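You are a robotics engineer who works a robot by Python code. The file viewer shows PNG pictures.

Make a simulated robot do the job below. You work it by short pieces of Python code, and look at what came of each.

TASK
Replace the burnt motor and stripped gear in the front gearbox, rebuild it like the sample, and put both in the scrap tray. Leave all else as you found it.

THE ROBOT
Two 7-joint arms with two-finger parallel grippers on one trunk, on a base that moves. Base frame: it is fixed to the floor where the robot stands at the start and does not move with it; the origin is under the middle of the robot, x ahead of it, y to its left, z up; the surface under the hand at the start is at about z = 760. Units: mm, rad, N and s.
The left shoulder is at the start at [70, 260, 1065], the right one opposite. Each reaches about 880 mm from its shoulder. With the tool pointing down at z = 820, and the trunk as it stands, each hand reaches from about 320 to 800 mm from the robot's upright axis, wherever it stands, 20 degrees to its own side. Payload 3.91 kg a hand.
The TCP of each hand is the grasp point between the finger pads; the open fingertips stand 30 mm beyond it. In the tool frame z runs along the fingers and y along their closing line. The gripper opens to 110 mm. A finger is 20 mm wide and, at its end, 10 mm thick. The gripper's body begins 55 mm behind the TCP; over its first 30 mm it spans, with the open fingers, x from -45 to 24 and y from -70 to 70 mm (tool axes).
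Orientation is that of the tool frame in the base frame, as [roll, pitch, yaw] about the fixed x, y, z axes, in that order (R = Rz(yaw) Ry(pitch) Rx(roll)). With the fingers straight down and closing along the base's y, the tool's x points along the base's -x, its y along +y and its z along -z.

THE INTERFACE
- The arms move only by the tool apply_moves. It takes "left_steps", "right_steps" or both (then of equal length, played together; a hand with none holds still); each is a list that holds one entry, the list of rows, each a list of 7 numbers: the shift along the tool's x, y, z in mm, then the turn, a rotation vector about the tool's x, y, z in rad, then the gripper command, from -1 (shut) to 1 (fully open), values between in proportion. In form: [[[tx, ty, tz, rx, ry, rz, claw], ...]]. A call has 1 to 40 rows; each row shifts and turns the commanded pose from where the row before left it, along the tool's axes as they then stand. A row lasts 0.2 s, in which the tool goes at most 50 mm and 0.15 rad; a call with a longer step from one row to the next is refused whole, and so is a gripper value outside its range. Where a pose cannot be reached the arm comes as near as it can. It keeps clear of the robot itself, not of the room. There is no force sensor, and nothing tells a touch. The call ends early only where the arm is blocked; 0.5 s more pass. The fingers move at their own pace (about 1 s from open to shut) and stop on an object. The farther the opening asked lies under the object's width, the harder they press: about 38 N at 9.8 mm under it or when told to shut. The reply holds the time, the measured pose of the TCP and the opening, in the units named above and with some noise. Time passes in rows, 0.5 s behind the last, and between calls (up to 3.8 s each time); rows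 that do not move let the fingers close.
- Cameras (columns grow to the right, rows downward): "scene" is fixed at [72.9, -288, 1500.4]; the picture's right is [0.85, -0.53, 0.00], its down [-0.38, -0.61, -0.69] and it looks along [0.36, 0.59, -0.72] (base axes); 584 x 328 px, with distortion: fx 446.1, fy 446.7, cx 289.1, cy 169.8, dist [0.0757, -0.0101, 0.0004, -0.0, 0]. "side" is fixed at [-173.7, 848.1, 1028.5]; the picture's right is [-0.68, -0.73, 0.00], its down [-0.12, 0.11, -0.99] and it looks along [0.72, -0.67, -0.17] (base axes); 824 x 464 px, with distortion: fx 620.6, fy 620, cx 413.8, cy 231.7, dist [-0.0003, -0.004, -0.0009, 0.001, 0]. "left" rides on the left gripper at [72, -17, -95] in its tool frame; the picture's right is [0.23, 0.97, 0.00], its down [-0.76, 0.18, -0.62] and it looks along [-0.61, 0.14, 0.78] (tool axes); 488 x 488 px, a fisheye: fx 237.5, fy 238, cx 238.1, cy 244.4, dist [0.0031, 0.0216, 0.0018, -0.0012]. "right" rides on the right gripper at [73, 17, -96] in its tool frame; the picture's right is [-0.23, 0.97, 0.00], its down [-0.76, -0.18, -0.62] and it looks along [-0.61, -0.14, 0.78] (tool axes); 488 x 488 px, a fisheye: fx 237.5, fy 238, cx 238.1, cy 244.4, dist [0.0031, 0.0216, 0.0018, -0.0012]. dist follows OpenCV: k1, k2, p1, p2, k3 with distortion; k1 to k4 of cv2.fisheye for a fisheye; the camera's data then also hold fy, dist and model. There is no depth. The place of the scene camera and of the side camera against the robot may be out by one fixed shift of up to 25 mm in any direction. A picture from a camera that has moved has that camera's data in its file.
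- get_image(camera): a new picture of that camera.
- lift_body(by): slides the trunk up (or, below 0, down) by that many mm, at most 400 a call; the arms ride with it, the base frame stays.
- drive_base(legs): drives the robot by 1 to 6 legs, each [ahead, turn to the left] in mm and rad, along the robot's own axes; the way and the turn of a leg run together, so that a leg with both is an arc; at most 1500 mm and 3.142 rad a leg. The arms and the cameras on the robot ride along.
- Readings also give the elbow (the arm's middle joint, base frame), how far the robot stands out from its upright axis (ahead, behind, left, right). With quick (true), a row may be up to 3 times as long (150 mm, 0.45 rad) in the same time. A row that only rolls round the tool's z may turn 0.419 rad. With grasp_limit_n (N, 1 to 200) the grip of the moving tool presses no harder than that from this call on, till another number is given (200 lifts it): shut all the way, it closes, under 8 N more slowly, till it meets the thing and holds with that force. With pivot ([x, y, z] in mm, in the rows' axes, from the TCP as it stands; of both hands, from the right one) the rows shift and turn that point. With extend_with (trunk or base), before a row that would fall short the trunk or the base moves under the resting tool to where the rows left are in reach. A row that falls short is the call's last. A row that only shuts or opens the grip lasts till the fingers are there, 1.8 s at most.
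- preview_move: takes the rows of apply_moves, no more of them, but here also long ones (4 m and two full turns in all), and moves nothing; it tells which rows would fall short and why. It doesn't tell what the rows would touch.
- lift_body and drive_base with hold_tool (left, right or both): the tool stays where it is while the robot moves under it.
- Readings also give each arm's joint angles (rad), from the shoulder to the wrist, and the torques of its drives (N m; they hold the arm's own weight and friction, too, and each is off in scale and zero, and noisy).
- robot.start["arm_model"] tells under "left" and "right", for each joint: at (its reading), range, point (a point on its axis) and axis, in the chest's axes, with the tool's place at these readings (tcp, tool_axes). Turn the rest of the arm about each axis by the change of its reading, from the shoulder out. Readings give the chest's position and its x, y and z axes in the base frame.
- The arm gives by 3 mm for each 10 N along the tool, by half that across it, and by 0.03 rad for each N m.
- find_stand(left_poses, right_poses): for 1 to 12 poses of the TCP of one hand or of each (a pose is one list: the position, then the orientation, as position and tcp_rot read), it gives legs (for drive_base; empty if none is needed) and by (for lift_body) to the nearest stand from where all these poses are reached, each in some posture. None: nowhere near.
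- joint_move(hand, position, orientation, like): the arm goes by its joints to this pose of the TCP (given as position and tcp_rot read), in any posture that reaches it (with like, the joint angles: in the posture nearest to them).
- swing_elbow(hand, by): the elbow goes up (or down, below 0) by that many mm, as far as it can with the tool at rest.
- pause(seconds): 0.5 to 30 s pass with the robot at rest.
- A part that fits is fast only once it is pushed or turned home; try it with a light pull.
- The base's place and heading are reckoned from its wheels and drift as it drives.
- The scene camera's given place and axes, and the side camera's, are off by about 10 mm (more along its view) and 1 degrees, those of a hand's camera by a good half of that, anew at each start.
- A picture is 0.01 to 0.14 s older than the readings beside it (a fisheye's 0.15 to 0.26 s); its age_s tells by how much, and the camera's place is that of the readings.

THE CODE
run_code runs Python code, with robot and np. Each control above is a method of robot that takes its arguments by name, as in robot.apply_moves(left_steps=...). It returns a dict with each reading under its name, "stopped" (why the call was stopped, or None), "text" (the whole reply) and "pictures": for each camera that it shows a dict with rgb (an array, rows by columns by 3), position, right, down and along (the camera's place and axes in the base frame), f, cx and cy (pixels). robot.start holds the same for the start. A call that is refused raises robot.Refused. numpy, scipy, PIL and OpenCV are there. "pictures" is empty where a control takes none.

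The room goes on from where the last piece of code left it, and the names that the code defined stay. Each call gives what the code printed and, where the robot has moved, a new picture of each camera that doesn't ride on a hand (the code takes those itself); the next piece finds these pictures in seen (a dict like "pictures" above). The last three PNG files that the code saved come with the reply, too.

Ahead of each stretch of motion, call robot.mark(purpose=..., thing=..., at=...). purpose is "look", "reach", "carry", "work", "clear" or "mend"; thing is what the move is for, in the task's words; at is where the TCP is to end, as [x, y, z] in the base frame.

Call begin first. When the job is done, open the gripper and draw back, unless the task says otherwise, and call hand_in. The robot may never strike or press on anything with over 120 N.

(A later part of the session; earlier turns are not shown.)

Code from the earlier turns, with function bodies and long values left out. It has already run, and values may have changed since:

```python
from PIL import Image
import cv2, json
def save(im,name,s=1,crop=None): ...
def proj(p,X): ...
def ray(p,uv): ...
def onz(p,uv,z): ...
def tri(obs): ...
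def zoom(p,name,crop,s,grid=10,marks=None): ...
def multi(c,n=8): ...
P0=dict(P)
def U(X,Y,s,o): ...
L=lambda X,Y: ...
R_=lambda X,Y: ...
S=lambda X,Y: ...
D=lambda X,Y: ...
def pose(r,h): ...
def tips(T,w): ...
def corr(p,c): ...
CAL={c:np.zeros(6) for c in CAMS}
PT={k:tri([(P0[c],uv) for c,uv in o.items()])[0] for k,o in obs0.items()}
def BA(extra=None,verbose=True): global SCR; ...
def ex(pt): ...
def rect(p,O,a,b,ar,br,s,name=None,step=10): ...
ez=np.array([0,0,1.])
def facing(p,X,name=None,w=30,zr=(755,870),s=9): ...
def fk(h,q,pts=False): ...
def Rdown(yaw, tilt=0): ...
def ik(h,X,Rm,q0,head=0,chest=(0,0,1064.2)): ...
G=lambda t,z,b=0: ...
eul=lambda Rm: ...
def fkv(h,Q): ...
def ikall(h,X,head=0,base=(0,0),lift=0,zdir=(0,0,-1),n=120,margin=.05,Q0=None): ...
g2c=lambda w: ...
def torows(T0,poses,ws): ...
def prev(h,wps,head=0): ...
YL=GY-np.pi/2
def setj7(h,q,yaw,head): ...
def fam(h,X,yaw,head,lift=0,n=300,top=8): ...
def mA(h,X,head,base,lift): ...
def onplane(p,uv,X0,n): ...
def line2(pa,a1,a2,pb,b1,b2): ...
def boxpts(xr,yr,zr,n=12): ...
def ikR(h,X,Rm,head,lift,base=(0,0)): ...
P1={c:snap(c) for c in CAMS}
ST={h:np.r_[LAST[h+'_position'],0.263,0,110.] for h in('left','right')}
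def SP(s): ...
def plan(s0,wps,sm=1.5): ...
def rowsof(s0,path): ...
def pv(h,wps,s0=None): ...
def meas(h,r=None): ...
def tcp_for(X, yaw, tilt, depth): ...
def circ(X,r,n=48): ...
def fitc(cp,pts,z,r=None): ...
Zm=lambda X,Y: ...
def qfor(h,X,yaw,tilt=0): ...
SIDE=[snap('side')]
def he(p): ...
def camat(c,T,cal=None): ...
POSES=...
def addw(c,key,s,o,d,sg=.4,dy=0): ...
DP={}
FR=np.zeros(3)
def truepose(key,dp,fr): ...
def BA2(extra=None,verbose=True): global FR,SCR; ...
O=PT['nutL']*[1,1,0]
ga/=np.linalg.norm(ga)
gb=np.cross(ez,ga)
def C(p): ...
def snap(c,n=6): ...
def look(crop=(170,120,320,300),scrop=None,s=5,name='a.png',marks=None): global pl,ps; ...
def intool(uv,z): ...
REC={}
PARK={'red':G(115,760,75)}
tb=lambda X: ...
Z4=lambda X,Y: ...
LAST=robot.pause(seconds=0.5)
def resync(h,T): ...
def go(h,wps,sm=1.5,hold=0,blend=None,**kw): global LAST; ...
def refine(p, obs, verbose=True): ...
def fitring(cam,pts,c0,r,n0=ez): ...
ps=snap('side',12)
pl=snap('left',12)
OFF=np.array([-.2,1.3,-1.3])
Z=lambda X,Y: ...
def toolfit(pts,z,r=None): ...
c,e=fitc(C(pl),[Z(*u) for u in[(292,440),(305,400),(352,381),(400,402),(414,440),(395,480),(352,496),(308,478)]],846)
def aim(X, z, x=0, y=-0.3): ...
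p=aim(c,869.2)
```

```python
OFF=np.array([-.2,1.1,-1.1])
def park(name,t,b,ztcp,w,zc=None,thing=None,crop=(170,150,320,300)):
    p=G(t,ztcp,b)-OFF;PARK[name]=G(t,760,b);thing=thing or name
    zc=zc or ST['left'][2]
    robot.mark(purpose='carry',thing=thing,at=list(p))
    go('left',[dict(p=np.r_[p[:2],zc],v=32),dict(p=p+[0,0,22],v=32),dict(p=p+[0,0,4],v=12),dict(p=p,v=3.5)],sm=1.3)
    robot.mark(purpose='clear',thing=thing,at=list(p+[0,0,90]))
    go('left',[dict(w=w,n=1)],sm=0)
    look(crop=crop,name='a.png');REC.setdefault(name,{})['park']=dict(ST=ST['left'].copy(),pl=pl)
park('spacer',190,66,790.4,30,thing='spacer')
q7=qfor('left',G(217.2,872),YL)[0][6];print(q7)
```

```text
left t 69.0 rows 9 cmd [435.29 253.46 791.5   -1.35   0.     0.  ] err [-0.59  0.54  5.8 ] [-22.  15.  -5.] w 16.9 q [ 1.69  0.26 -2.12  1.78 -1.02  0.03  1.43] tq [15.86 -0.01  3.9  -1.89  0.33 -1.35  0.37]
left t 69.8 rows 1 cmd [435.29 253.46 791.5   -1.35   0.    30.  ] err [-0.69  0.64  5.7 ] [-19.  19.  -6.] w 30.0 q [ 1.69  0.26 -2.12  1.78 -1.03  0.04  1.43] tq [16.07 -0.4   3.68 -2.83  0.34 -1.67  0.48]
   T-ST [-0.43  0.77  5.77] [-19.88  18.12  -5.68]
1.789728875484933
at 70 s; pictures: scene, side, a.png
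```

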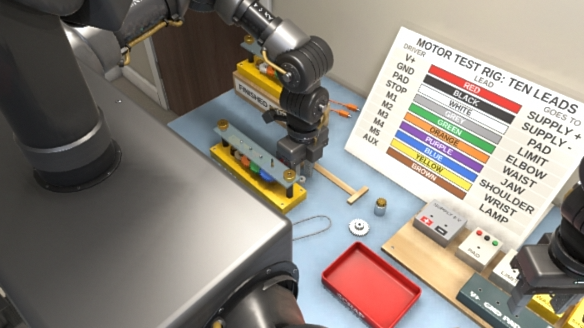

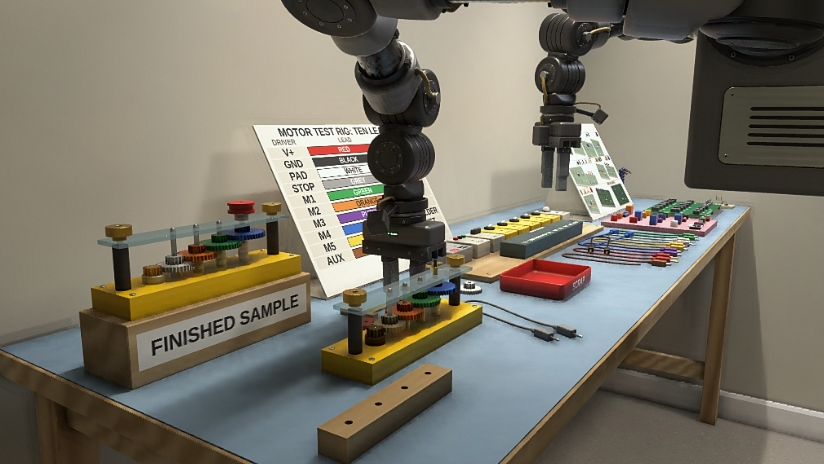

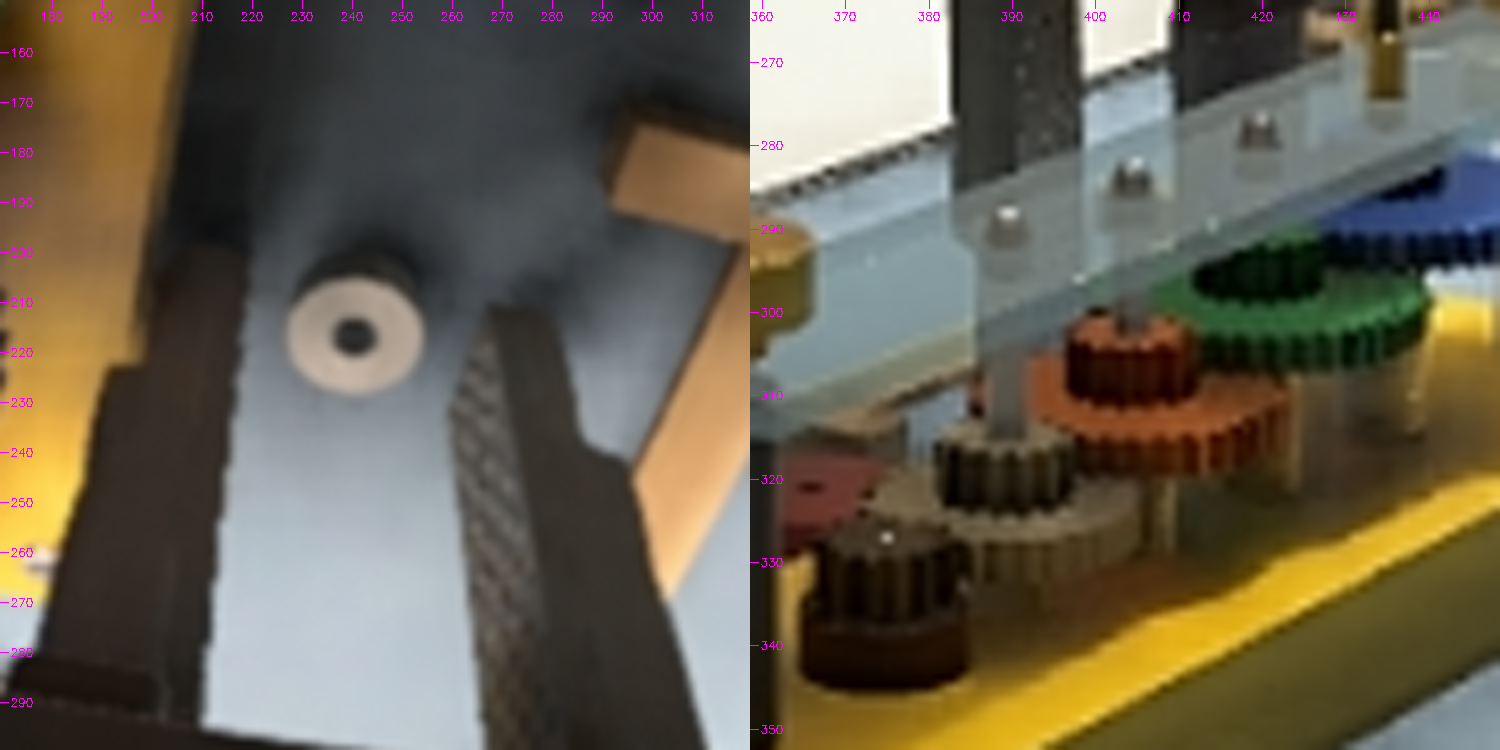

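```python
def grid(xr,yr,zr,d=4):
    ax=[np.linspace(a,b,max(2,int(np.ceil((b-a)/d))+1)) for a,b in(xr,yr,zr)]
    Gd=np.stack(np.meshgrid(*ax),-1).reshape(-1,3)
    m=np.zeros(len(Gd),bool)
    for k,r_ in enumerate((xr,yr,zr)): m|=np.isclose(Gd[:,k],r_[0])|np.isclose(Gd[:,k],r_[1])
    return Gd[m]
BODY=np.vstack([grid((-24,24),(-57,57),(-100,-55)),grid((-45,-24),(-22,22),(-100,-58)),grid((55,108),(-42,10),(-135,-80),6)])
def hand(w):
    h_=w/2;F=[]
    for s in(-1,1):
        F+=[grid((-10,10),sorted((s*h_,s*(h_+10))),(0,30),2.5),grid((-10,10),sorted((s*h_,s*(h_+15))),(-55,0))]
    return np.vstack(F+[BODY])
# obstacles in (t,b): cylinders (t,b,r,z0,z1) and boxes (t0,t1,b0,b1,z0,z1)
OBST=dict(base=(-14,231,-35,35,760,784),postL=(0,0,8,784,833),postR=(217.2,0,8,784,833),studL=(0,0,3,833,853),studR=(217.2,0,3,833,853),
 nutL=(0,0,13,838,853),nutR=(217.2,0,13,838,853),plate=(-14,231,-19,19,833,838),t1=(64.8,0,3,784,843),t2=(95.4,0,3,784,843),t3=(129,0,3,784,843),t4=(165.3,0,3,784,859),
 blue=(165.3,0,29,817,823),green=(129,0,26.5,809,815),orange=(95.4,0,24,801,807),white=(64.8,0,21.3,793,799),
 rack=(-148,21,-110,-78,760,784),sample=(-165,100,158,245,760,822),sample2=(-160,95,165,240,822,922),Hrest=(150,318,87,153,760,772),tray=(390,540,-95,22,760,787),rig=(428,900,50,215,760,772),rigbox=(438,900,130,215,760,802),chart=(188,615,208,400,760,1025),
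 red=(115,75,17,760,773),spacer=(190,66,9,760,768),newmotor=(364,121,12,760,797),newgear=(364,56,21.3,760,776))
def clr(h,wps,skip=(),wmin=17,s0=None,lim=6):
    s0=ST[h] if s0 is None else s0
    path=np.vstack([s0,plan(s0,wps)]);path=np.vstack([np.linspace(a,b,4,endpoint=False) for a,b in zip(path[:-1],path[1:])]+[path[-1:]]);best={}
    for s in path:
        t,A=SP(s);X=t+OFF+hand(max(s[5],wmin))@A.T;T_=(X-O)@ga;B_=(X-O)@gb;Z_=X[:,2]
        for k,o in OBST.items():
            if k in skip: continue
            dz=np.maximum(o[-2]-Z_,Z_-o[-1])
            if len(o)==5: d=np.hypot(np.maximum(np.hypot(T_-o[0],B_-o[1])-o[2],0),np.maximum(dz,0))
            else: d=np.sqrt(np.maximum(np.maximum(o[0]-T_,T_-o[1]),0)**2+np.maximum(np.maximum(o[2]-B_,B_-o[3]),0)**2+np.maximum(dz,0)**2)
            best[k]=min(best.get(k,1e9),d.min())
    near={k:round(float(v),1) for k,v in best.items() if v<lim};print('   near:',near);return near
s=ST['left'].copy();clr('left',[dict(d=(0,0,1))])
YN0=YL-4.6
W=[dict(z=900,v=28),dict(p=G(217.2,905)-OFF,yaw=YL-1.2,w=42,v=28),dict(p=G(217.2,892)-OFF,yaw=YN0,om=.38)]
clr('left',W);pv('left',W)
```

```text
near: {'base': 6.0, 'nutR': 0.0, 'Hrest': 0.0, 'spacer': 6.0}
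   near: {'base': 6.0, 'nutR': 0.0, 'Hrest': 0.0, 'spacer': 6.0}
24 rows: every row is in reach
at 70 s; pictures: scene, side
```

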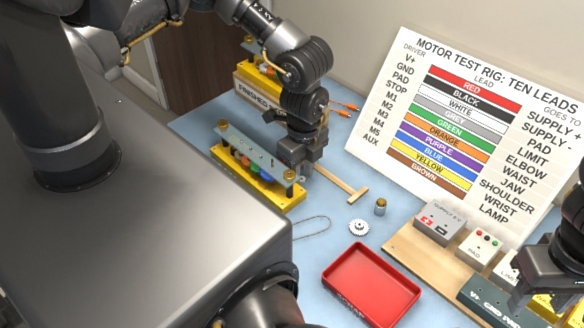

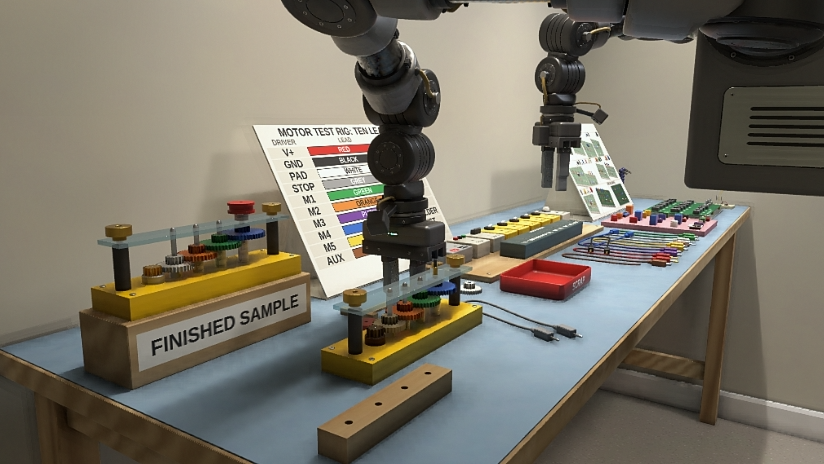

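```python
del OBST['Hrest'];OBST.update(H1=(151,165,87,153,760,772),H2=(303,318,87,153,760,772),H3=(151,318,113,127,760,772))
W=[dict(z=875,v=26),dict(z=900,yaw=YL-.3,v=26,om=.38),dict(p=G(217.2,903)-OFF,yaw=YL-3.2,w=42,om=.38),dict(p=G(217.2,890)-OFF,yaw=YN0,om=.38)]
clr('left',W)
robot.mark(purpose='reach',thing='right thumb nut',at=list(G(217.2,871)))
try: go('left',W)
except robot.Refused as e: print('refused',e)
look(crop=(170,140,320,300))
```

```text
near: {'base': 6.0, 'nutR': 0.0, 'spacer': 6.0}
refused row 5 steps farther than a row can; nothing moved
   T-ST [-0.43  0.77  5.77] [-19.88  18.12  -5.68]
at 70 s; pictures: scene, side, a.png
```

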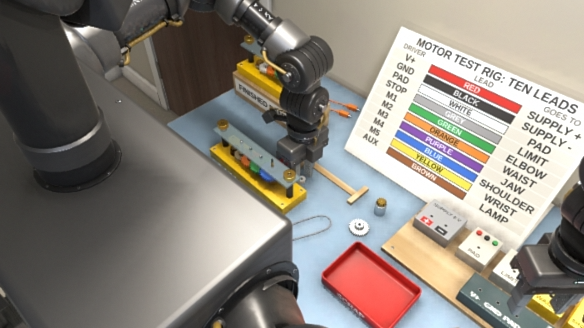

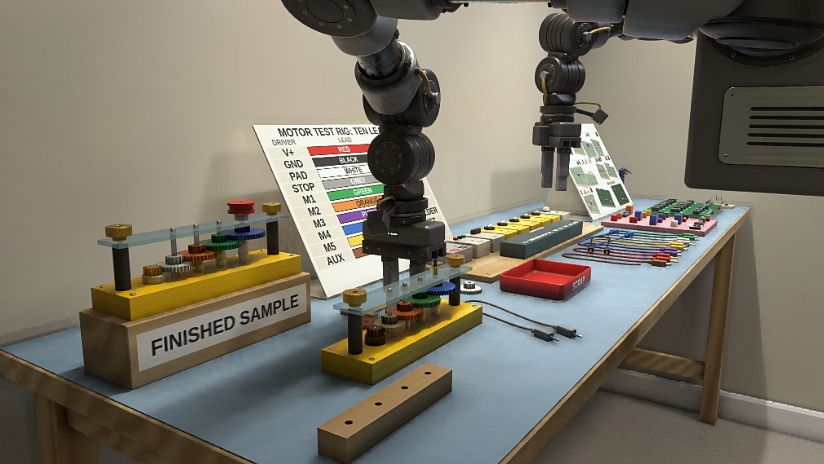

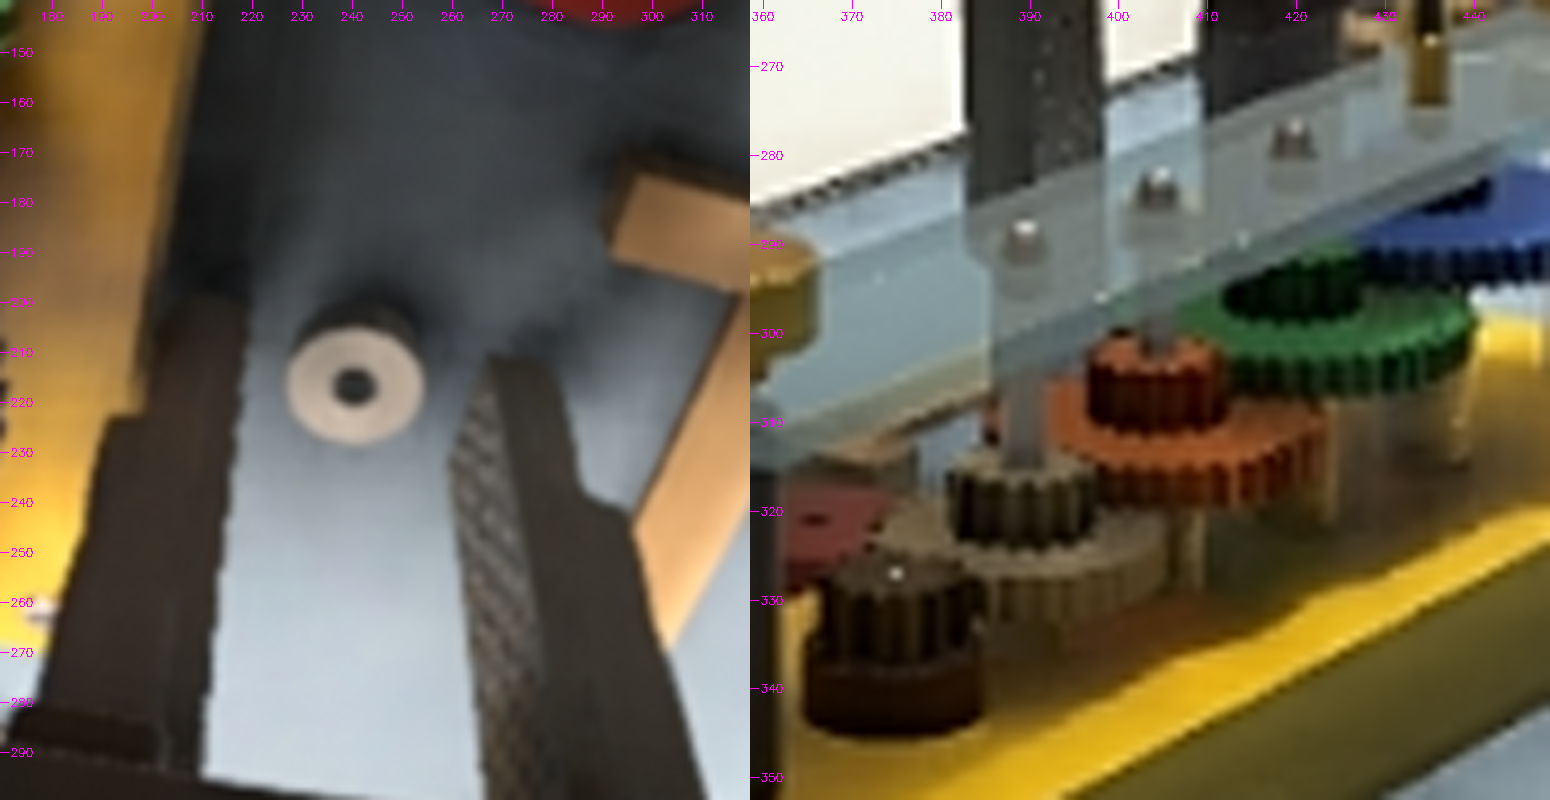

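```python
plan0=plan
def plan(s0,wps,sm=1.5):
    out=[];s=np.array(s0,float);buf=[]
    for w in wps+[None]:
        if w is None or 'roll' in w:
            if buf: out.append(plan0(s,buf,sm));s=out[-1][-1];buf=[]
            if w is not None:
                n=int(np.ceil(abs(w['roll'])/w.get('om',.41)));e=s.copy();e[3]+=w['roll'];e[2]+=w.get('dz',0);e[5]=w.get('w',s[5])
                seg=np.linspace(s,e,n+1)[1:];seg[:,5]=e[5];out.append(seg);s=e
        else: buf.append(w)
    return np.vstack(out)
W=[dict(z=870,v=26),dict(z=900,yaw=YL-.25,v=26,om=.145),dict(p=G(217.2,901)-OFF,yaw=YL-.95,w=42,om=.145),dict(p=G(217.2,889)-OFF,yaw=YL-1.25,om=.145),dict(roll=-3.3)]
clr('left',W)
go('left',W)
look(crop=(170,140,320,300))
```

```text
near: {'base': 6.0, 'nutR': 0.0, 'spacer': 6.0}
left t 74.8 rows 23 cmd [376.9 212.4 890.1  -5.9   0.   42. ] err [ 0.5  0.8 -0.7] [ 1. -4. -3.] w 41.8 q [ 2.02  0.16 -2.21  2.13 -0.87  0.11 -2.73] tq [19.67  1.55  5.69 -2.12 -0.17  0.12  0.27]
   T-ST [ 0.67  1.32 -1.81] [ 1.07 -3.26 -2.78]
at 75 s; pictures: scene, side, a.png
```

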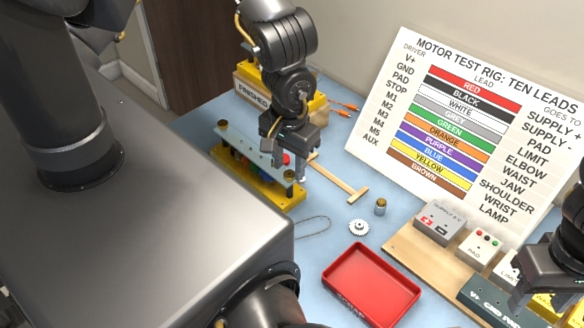

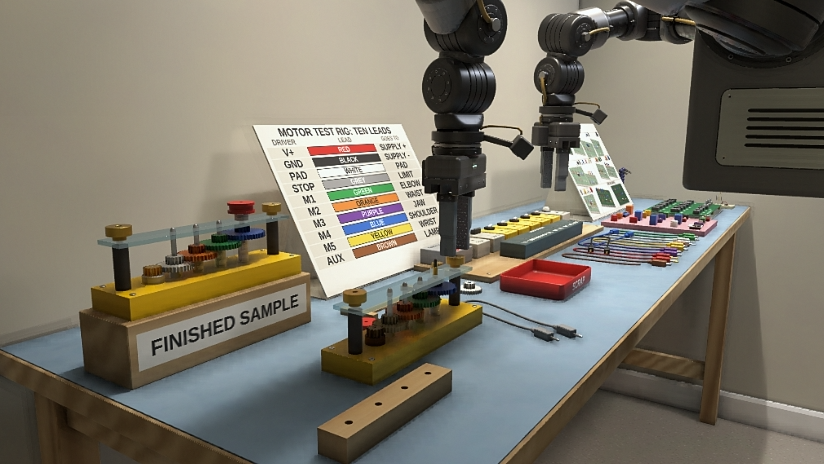

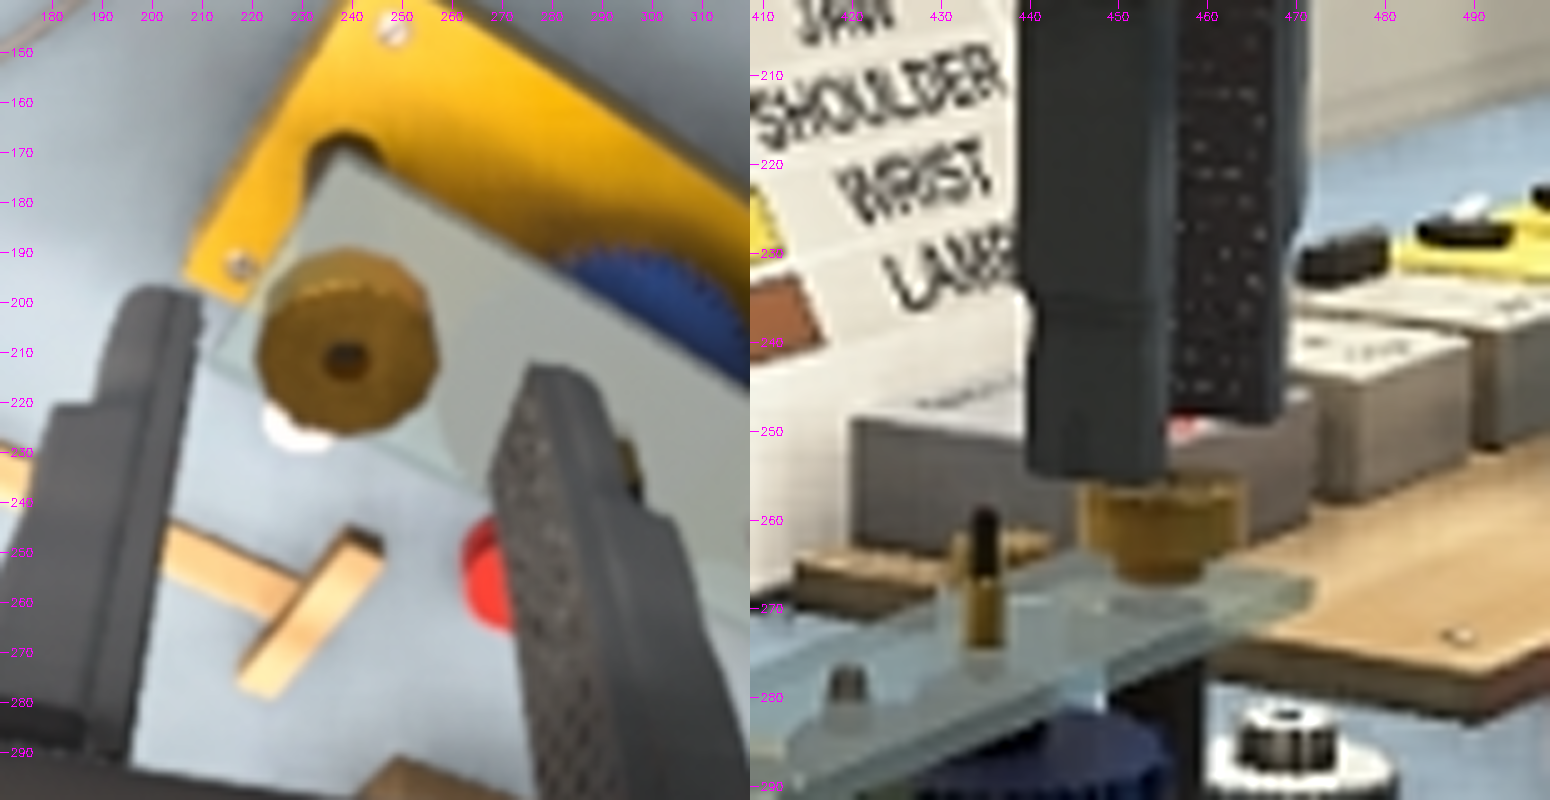

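```python
POSES['L4']=(pl['T'],0)
addw('left','L4',5,(170,140),dict(nutR=(345,360),sNR=(393,30),sFR=(241,267)))
BA2(ex,verbose=False);print(CAL['left'],DP['L4'],PT['nutR'],PT['nutL'])
sd_=C(P0['side']);sc=C(P0['scene'])
pl['Tb']=truepose('L4',DP['L4'],FR)
Z=lambda X,Y:U(X,Y,5,(170,140))
X=onz(C(pl),Z(345,360),852.6);print(X,intool(Z(345,360),pl['Tb'][0][2]-852.6),pl['Tb'][0]-pl['ST'][:3])
print(intool(U(351,460,5,(170,140)),14.4),intool(U(362,378,6,(180,160)),22.6))
```

```text
[ -2.28  -5.28 -13.73 -23.22  -0.4    4.29] [-0.63  0.38  0.08 -0.04 -0.15  0.84] [377.26 213.07 852.33] [329.31 425.34 852.4 ]
[377.25 212.85 852.6 ] [ 0.31 -1.27 35.77] [ 0.04  1.71 -1.73]
[-0.64 -0.37 14.4 ] [ 0.43 -0.48 22.6 ]
at 75 s; pictures: none, as the robot has not moved
```

```python
p=aim(X,871.8,y=-.4)
robot.mark(purpose='reach',thing='right thumb nut',at=list(p))
go('left',[dict(p=p+[0,0,7],v=8,w=38),dict(p=p,v=6)])
go('left',[dict(w=0,n=1)],sm=0,grasp_limit_n=30)
look(crop=(180,160,310,280),s=6,name='a.png',scrop=(425,230,485,290));REC['nutR']=dict(ST=ST['left'].copy(),pl=pl,ps=ps,w=LAST['left_grip_width'])
robot.mark(purpose='work',thing='right thumb nut',at=list(p))
go('left',[dict(roll=.4,om=.2),dict(roll=1.2,om=.4)])
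look(crop=(180,160,310,280),s=6,name='b.png',scrop=(425,230,485,290))
```

```text
left t 76.1 rows 4 cmd [377.05 211.51 873.53  -5.9    0.    38.  ] err [-0.95  2.79 -1.23] [ 1. -2. -1.] w 38.3 q [ 1.99  0.14 -2.24  2.12 -0.85  0.07 -2.74] tq [19.91  1.97  5.41 -1.64 -0.11 -0.02  0.25]
left t 77.1 rows 1 cmd [377.05 211.51 873.53  -5.9    0.     0.  ] err [-0.15  0.59 -0.73] [ 3. -1. -0.] w 24.4 q [ 1.99  0.14 -2.24  2.12 -0.85  0.07 -2.74] tq [19.25  2.51  5.79 -1.89  0.09 -0.05  0.17]
   T-ST [-0.17  0.97 -1.05] [ 2.86 -1.84 -1.44]
left t 78.6 rows 5 cmd [377.05 211.51 873.53  -4.3    0.     0.  ] err [ 1.15  0.59 -1.23] [ 1.  1. -0.] w 24.4 q [ 1.94  0.17 -2.16  2.11 -0.94  0.07 -1.15] tq [19.38  2.02  5.54 -0.8  -0.22  0.23  0.25]
   T-ST [ 0.89  1.68 -0.87] [ 0.54  1.85 -0.14]
at 79 s; pictures: scene, side, a.png, b.png
```

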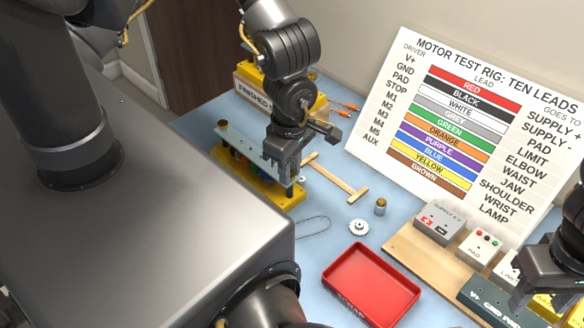

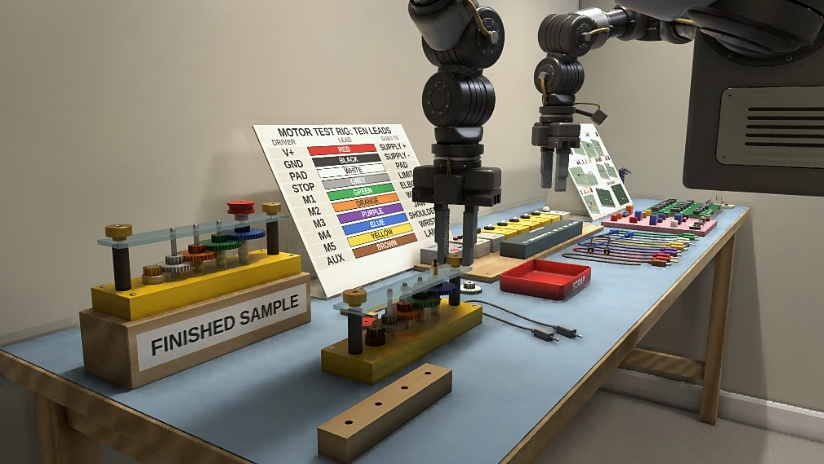

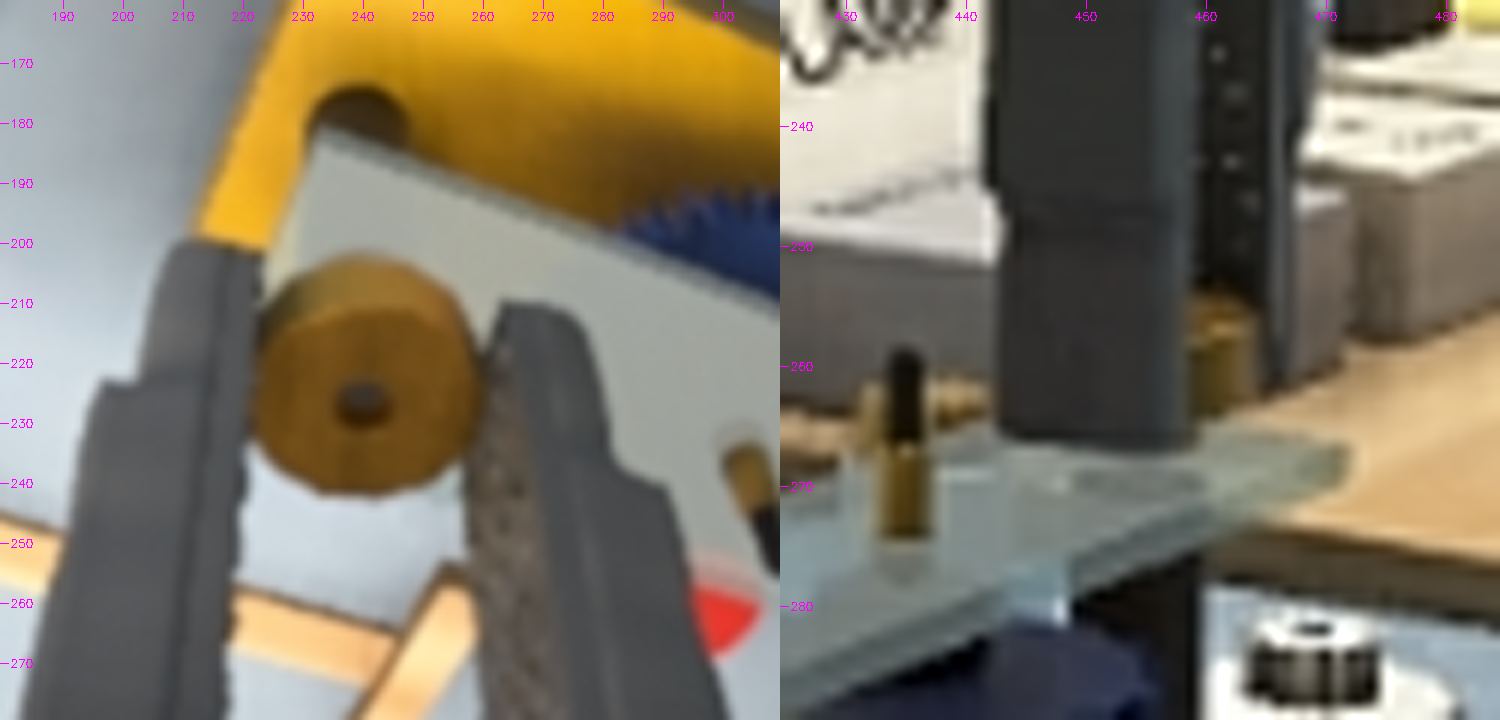

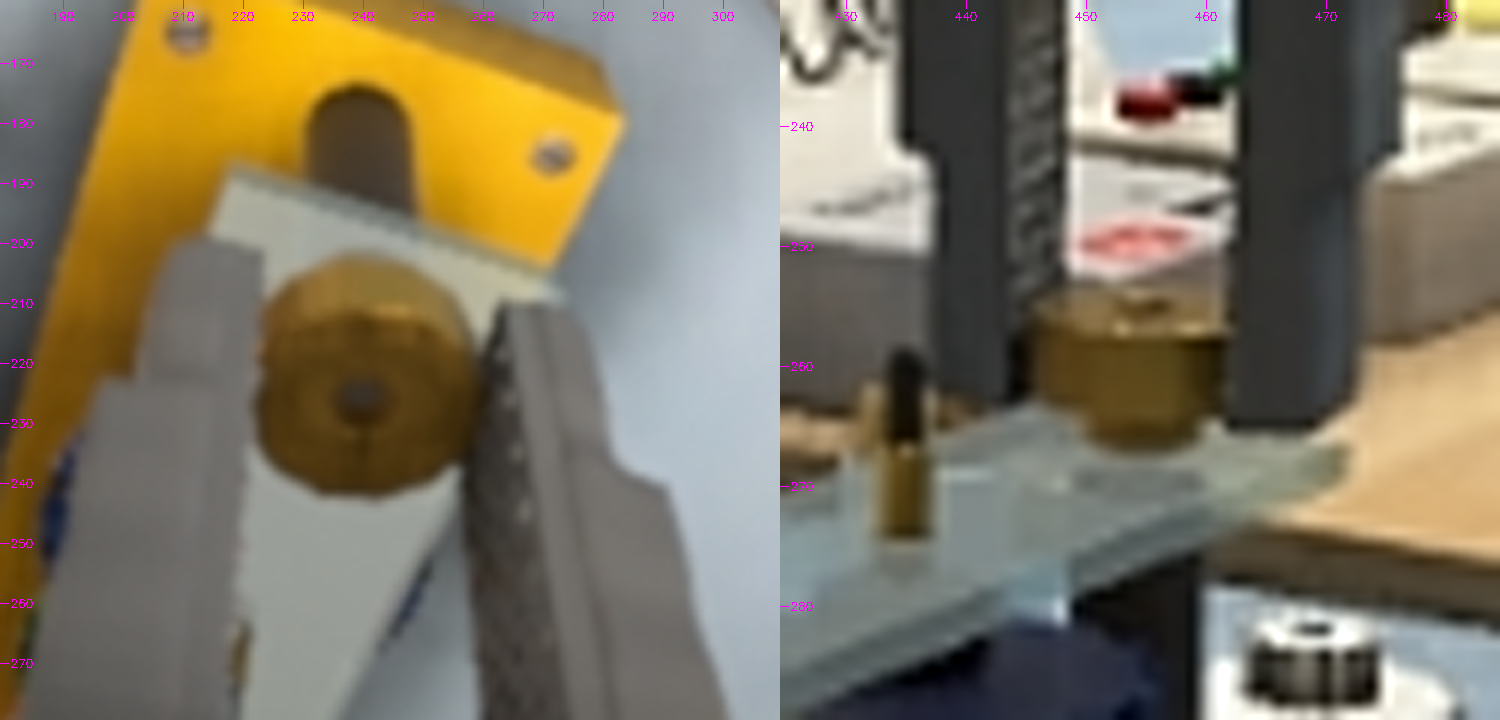

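```python
ps_a=ps
go('left',[dict(d=(0,0,3),v=1.5)],sm=0,hold=1)
look(crop=(180,160,310,280),s=6,name='a.png',scrop=(425,230,485,290))
def fpair(pa,pb,X,name,w=20,zr=(825,875),s=16):
    Image.fromarray(np.hstack([facing(p_,X,w=w,zr=zr,s=s) for p_ in(pa,pb)])).save(name)
fpair(P0['side'],ps,G(217.4,0),'b.png')
```

```text
left t 79.2 rows 3 cmd [377.05 211.51 876.53  -4.3    0.     0.  ] err [ 1.15  0.59 -4.23] [ 1.  1. -0.] w 24.4 q [ 1.94  0.17 -2.16  2.11 -0.95  0.07 -1.15] tq [21.28  1.77  7.04 -0.74 -0.24  0.64  0.13]
   T-ST [ 0.89  1.65 -3.86] [ 0.46  2.15 -0.67]
at 79 s; pictures: scene, side, a.png, b.png
```

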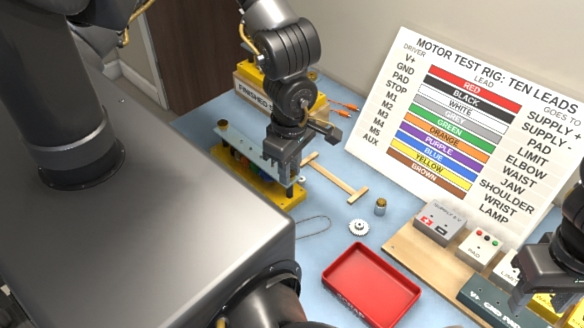

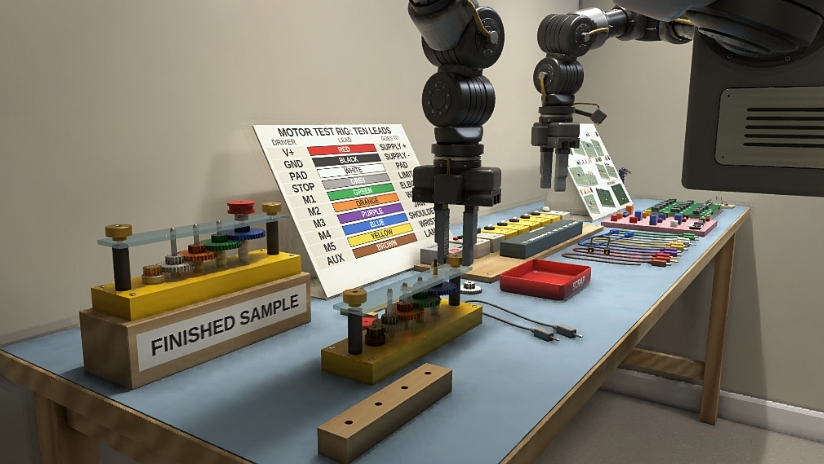

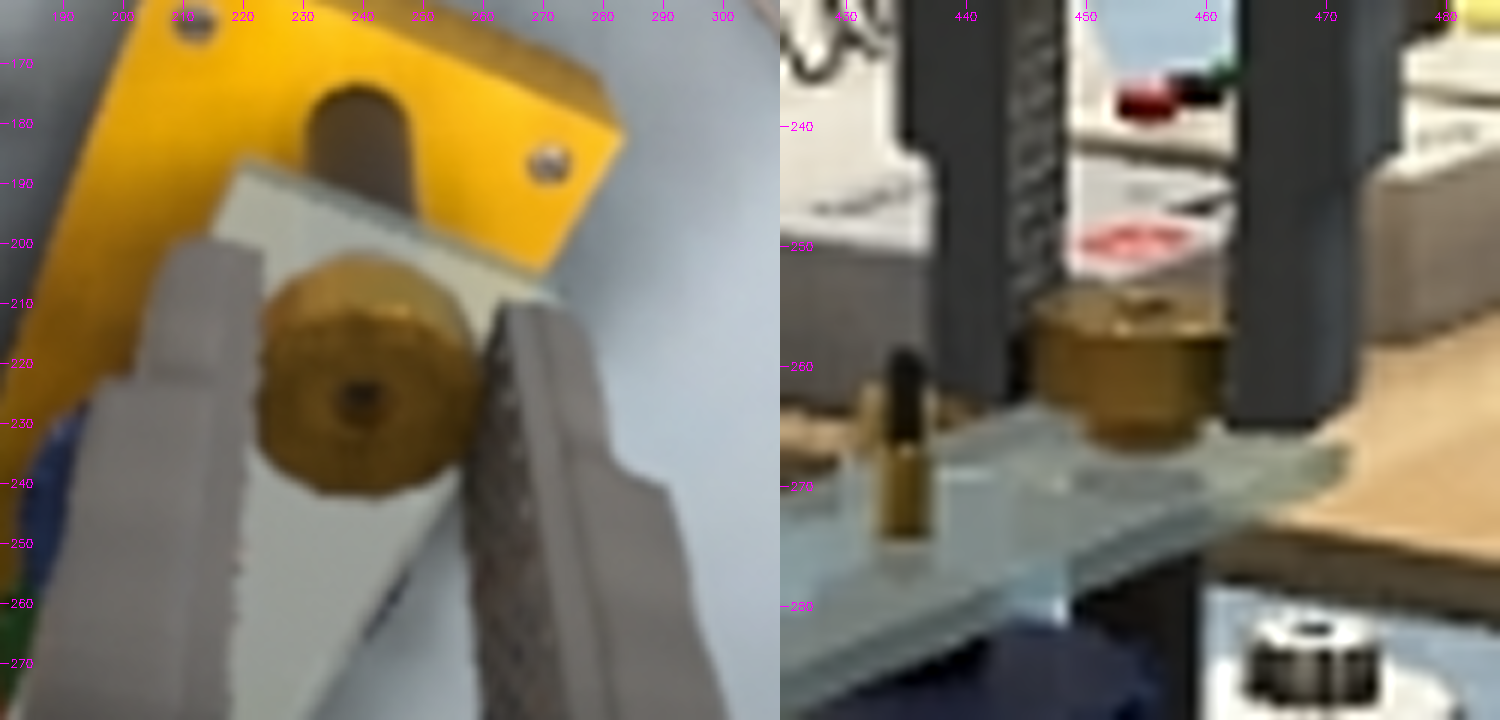

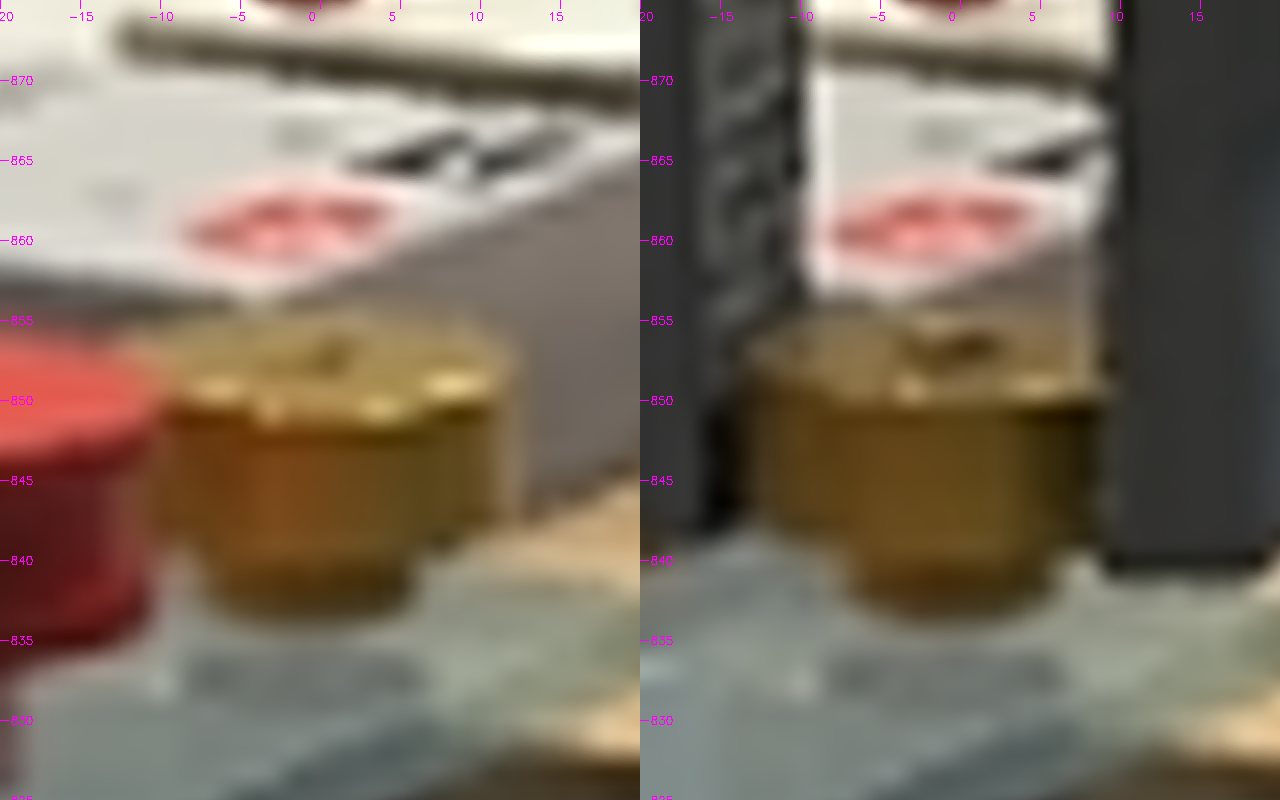

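```python
go('left',[dict(roll=1.57)],hold=1)
look(crop=(180,160,310,280),s=6,name='a.png',scrop=(425,230,485,290))
if meas('left')[0][2]<-2.3:
    go('left',[dict(roll=2.4)],hold=1)
    look(crop=(180,160,310,280),s=6,name='b.png',scrop=(425,230,485,290))
fpair(P0['side'],ps,G(217.4,0),'c.png')
```

```text
left t 80.5 rows 5 cmd [377.05 211.51 876.53  -2.73   0.     0.  ] err [ 0.85  1.99 -3.93] [-2. -1. -2.] w 24.4 q [ 1.89  0.21 -2.08  2.11 -1.03  0.05  0.41] tq [21.27  2.43  7.89 -0.91 -0.35  0.67  0.27]
   T-ST [ 0.09  2.3  -4.39] [-1.78 -0.84 -3.22]
left t 82.0 rows 7 cmd [377.05 211.51 876.53  -0.33   0.     0.  ] err [-0.45  1.79 -4.03] [ 4.  2. -1.] w 24.5 q [ 1.82  0.24 -1.98  2.1  -1.16  0.04  2.8 ] tq [22.43  0.82  9.16 -1.38  0.16 -0.23  0.29]
   T-ST [-0.26  2.14 -3.39] [ 4.36  0.49 -0.77]
at 82 s; pictures: scene, side, a.png, b.png, c.png
```

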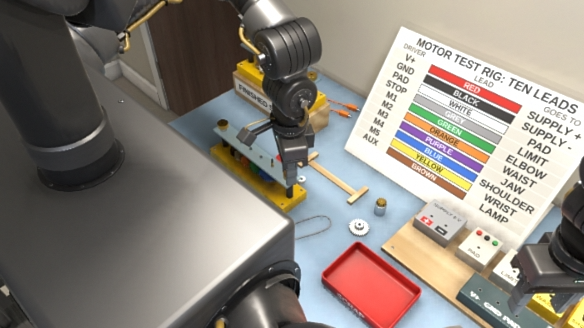

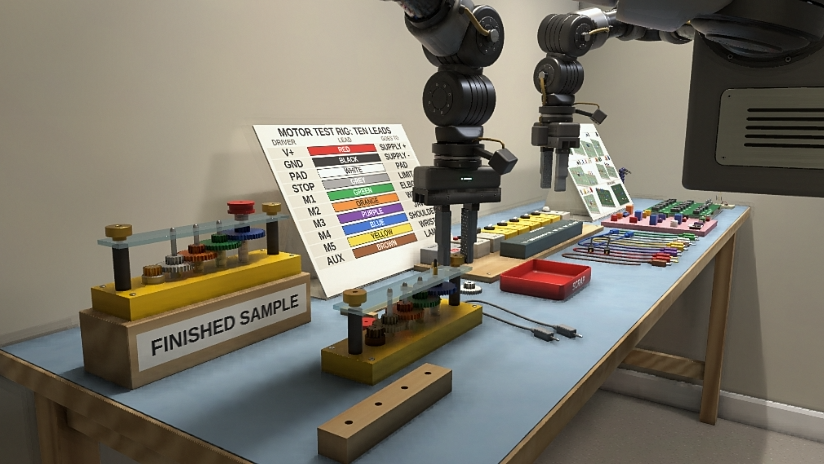

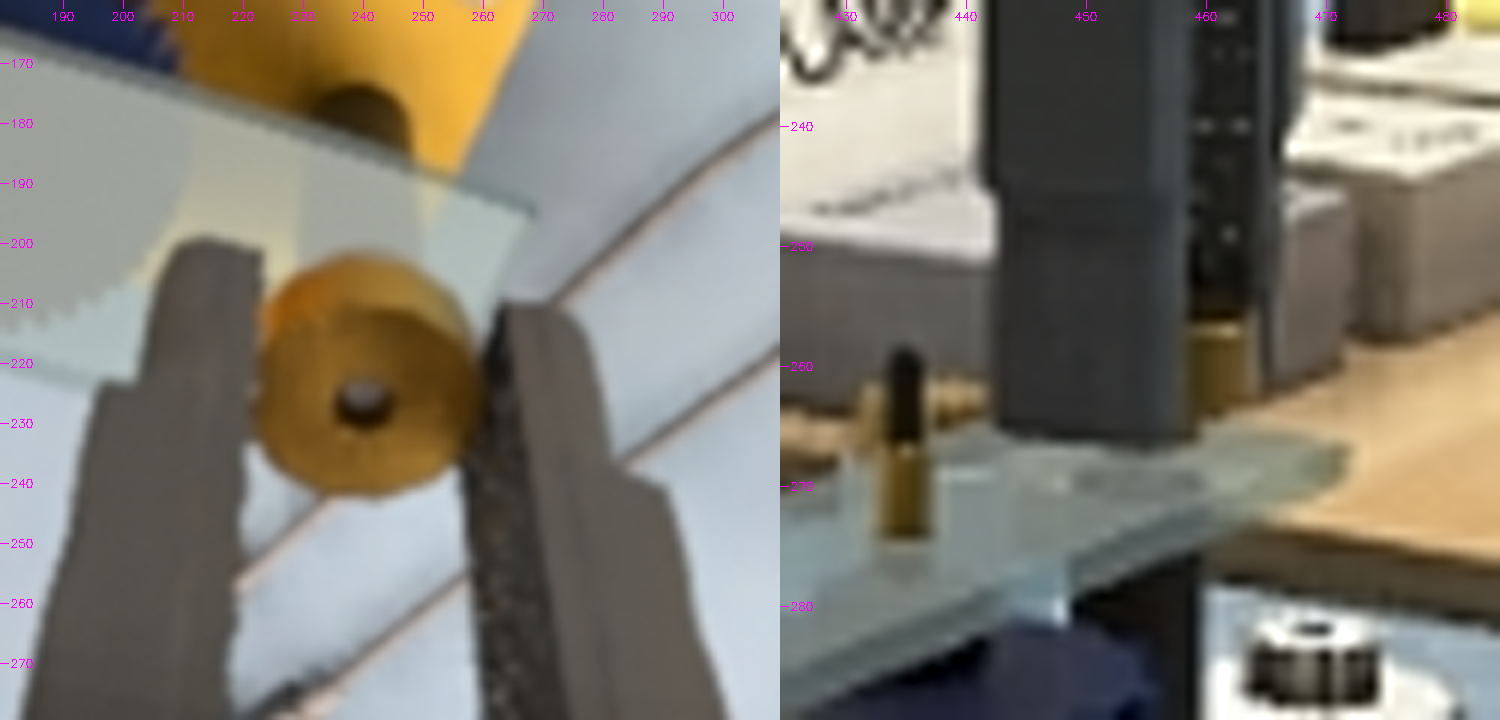

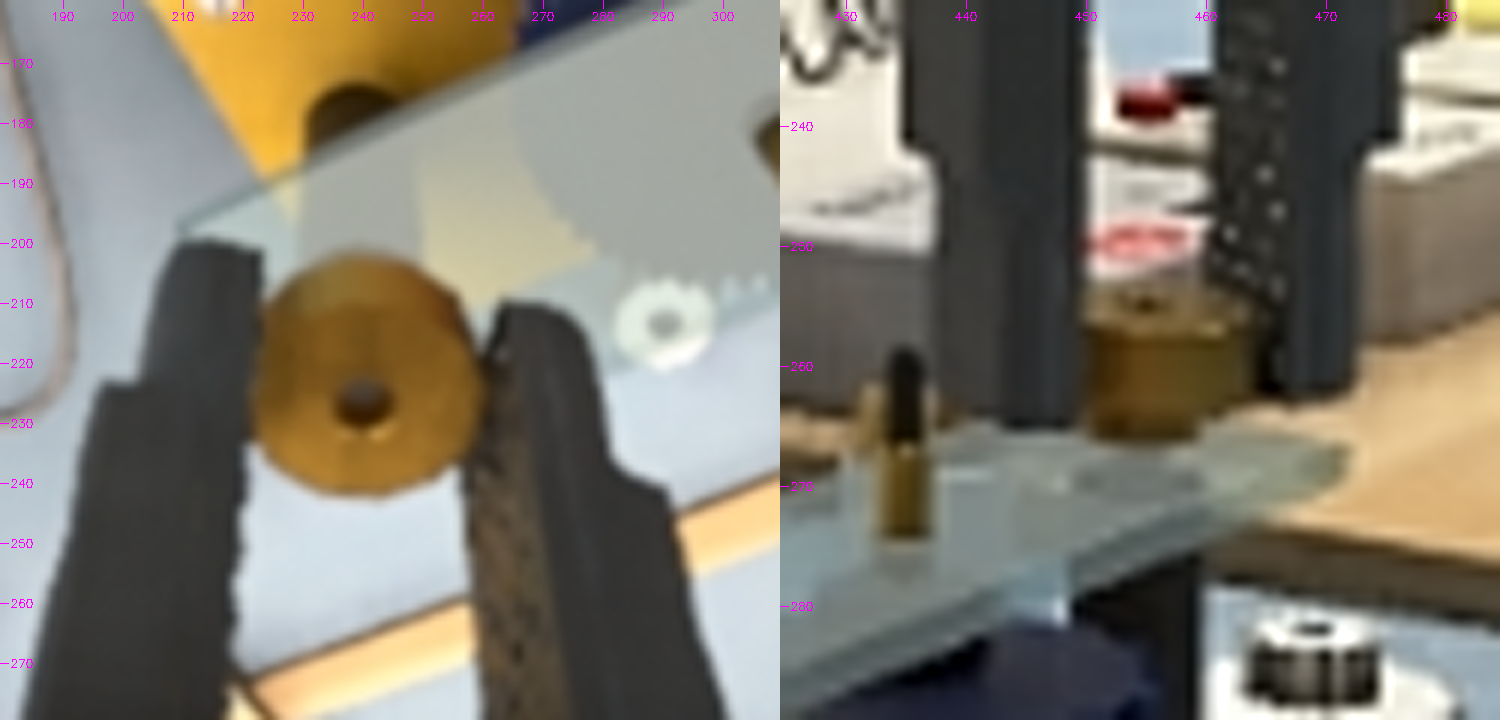

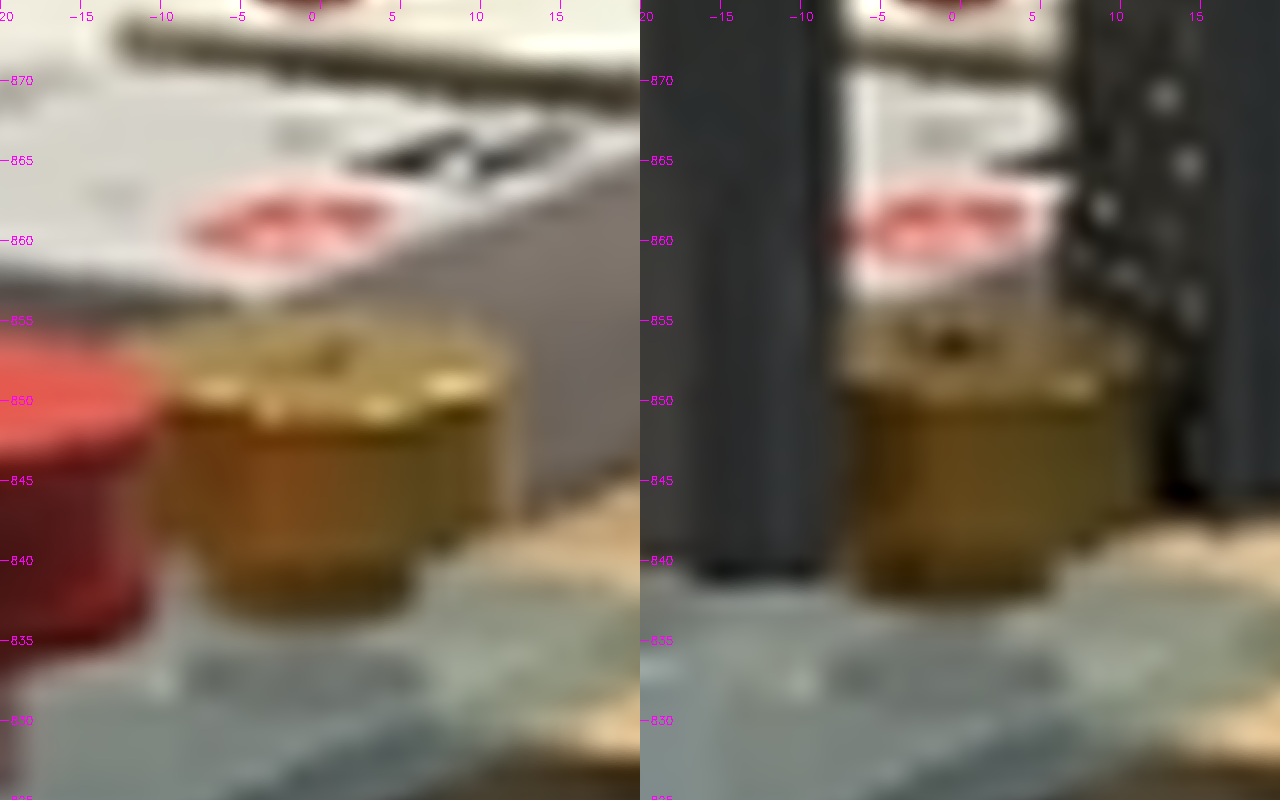

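```python
def prof(p,X,w=3,zr=(830,862),s=20):
    d=(X-sd_['position'])*[1,1,0];d/=np.linalg.norm(d);a=np.cross(d,ez)
    zs=np.arange(zr[0],zr[1],1/s);out=0
    for u in np.linspace(-w,w,7):
        uv=proj(sd_,X*[1,1,0]+a*u+zs[:,None]*ez).astype(np.float32)
        out=out+cv2.remap(p['rgb'].astype(np.float32),uv[:,:1],uv[:,1:],cv2.INTER_CUBIC)[:,0]
    return zs,out/7
def bossz(p,X):
    zs,v=prof(p,X);c=v[:,2]/v.sum(1) # blue share: plate is blue, brass is not
    hi=np.median(c[(zs>831)&(zs<834)]);lo=c[(zs>838)&(zs<860)].min();i=np.argmax((c<(hi+lo)/2)&(zs>833));return zs[i]
ps=snap('side',16)
for nm,p_ in [('P0',P0['side']),('P1',P1['side']),('S0',SIDE[0]),('1.6',ps_a),('5.57',ps)]: print(nm,bossz(p_,G(217.4,0)),bossz(p_,G(0,0)))
```

```text
P0 837.0999999999935 836.4999999999941
P1 837.0999999999935 836.4999999999941
S0 837.1499999999935 836.4499999999941
1.6 836.9499999999937 836.4999999999941
5.57 837.7999999999929 836.4999999999941
at 82 s; pictures: none, as the robot has not moved
```

```python
robot.mark(purpose='work',thing='right thumb nut',at=list(ST['left'][:3]))
go('left',[dict(d=(0,0,-2.3),w=0,n=1),dict(w=35,n=1),dict(n=1),dict(roll=-5.65)],sm=0)
ps=snap('side',12);print('free',bossz(ps,G(217.4,0)))
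go('left',[dict(w=0,n=1)],sm=0,grasp_limit_n=30)
go('left',[dict(d=(0,0,1.5),n=1),dict(roll=5.65)],sm=0,hold=1)
look(crop=(180,160,310,280),s=6,name='a.png',scrop=(425,230,485,290));print(bossz(ps,G(217.4,0)))
fpair(P0['side'],ps,G(217.4,0),'c.png')
```

```text
left t 86.3 rows 17 cmd [377.05 211.51 874.23  -5.98   0.    35.  ] err [ 1.05  2.49 -0.13] [-4. -5. -2.] w 34.6 q [ 2.    0.14 -2.25  2.12 -0.84  0.07 -2.82] tq [19.57  2.89  5.74 -1.58 -0.2   0.06  0.23]
free 837.5999999999931
left t 87.2 rows 1 cmd [377.05 211.51 874.23  -5.98   0.     0.  ] err [ 0.65  2.79 -0.43] [-0. -4.  2.] w 24.5 q [ 2.    0.14 -2.25  2.12 -0.84  0.07 -2.81] tq [19.04  2.56  5.45 -1.86  0.1  -0.04  0.11]
left t 90.7 rows 16 cmd [377.05 211.51 875.73  -0.33   0.     0.  ] err [ 0.85  2.19 -1.03] [-1.  3. -0.] w 24.5 q [ 1.81  0.24 -1.98  2.1  -1.15  0.04  2.79] tq [21.38  2.1   7.64 -1.25 -0.1  -0.14  0.28]
   T-ST [ 0.22  1.54 -1.48] [-0.41  2.2   0.81]
838.1499999999926
at 91 s; pictures: scene, side, a.png, c.png
```

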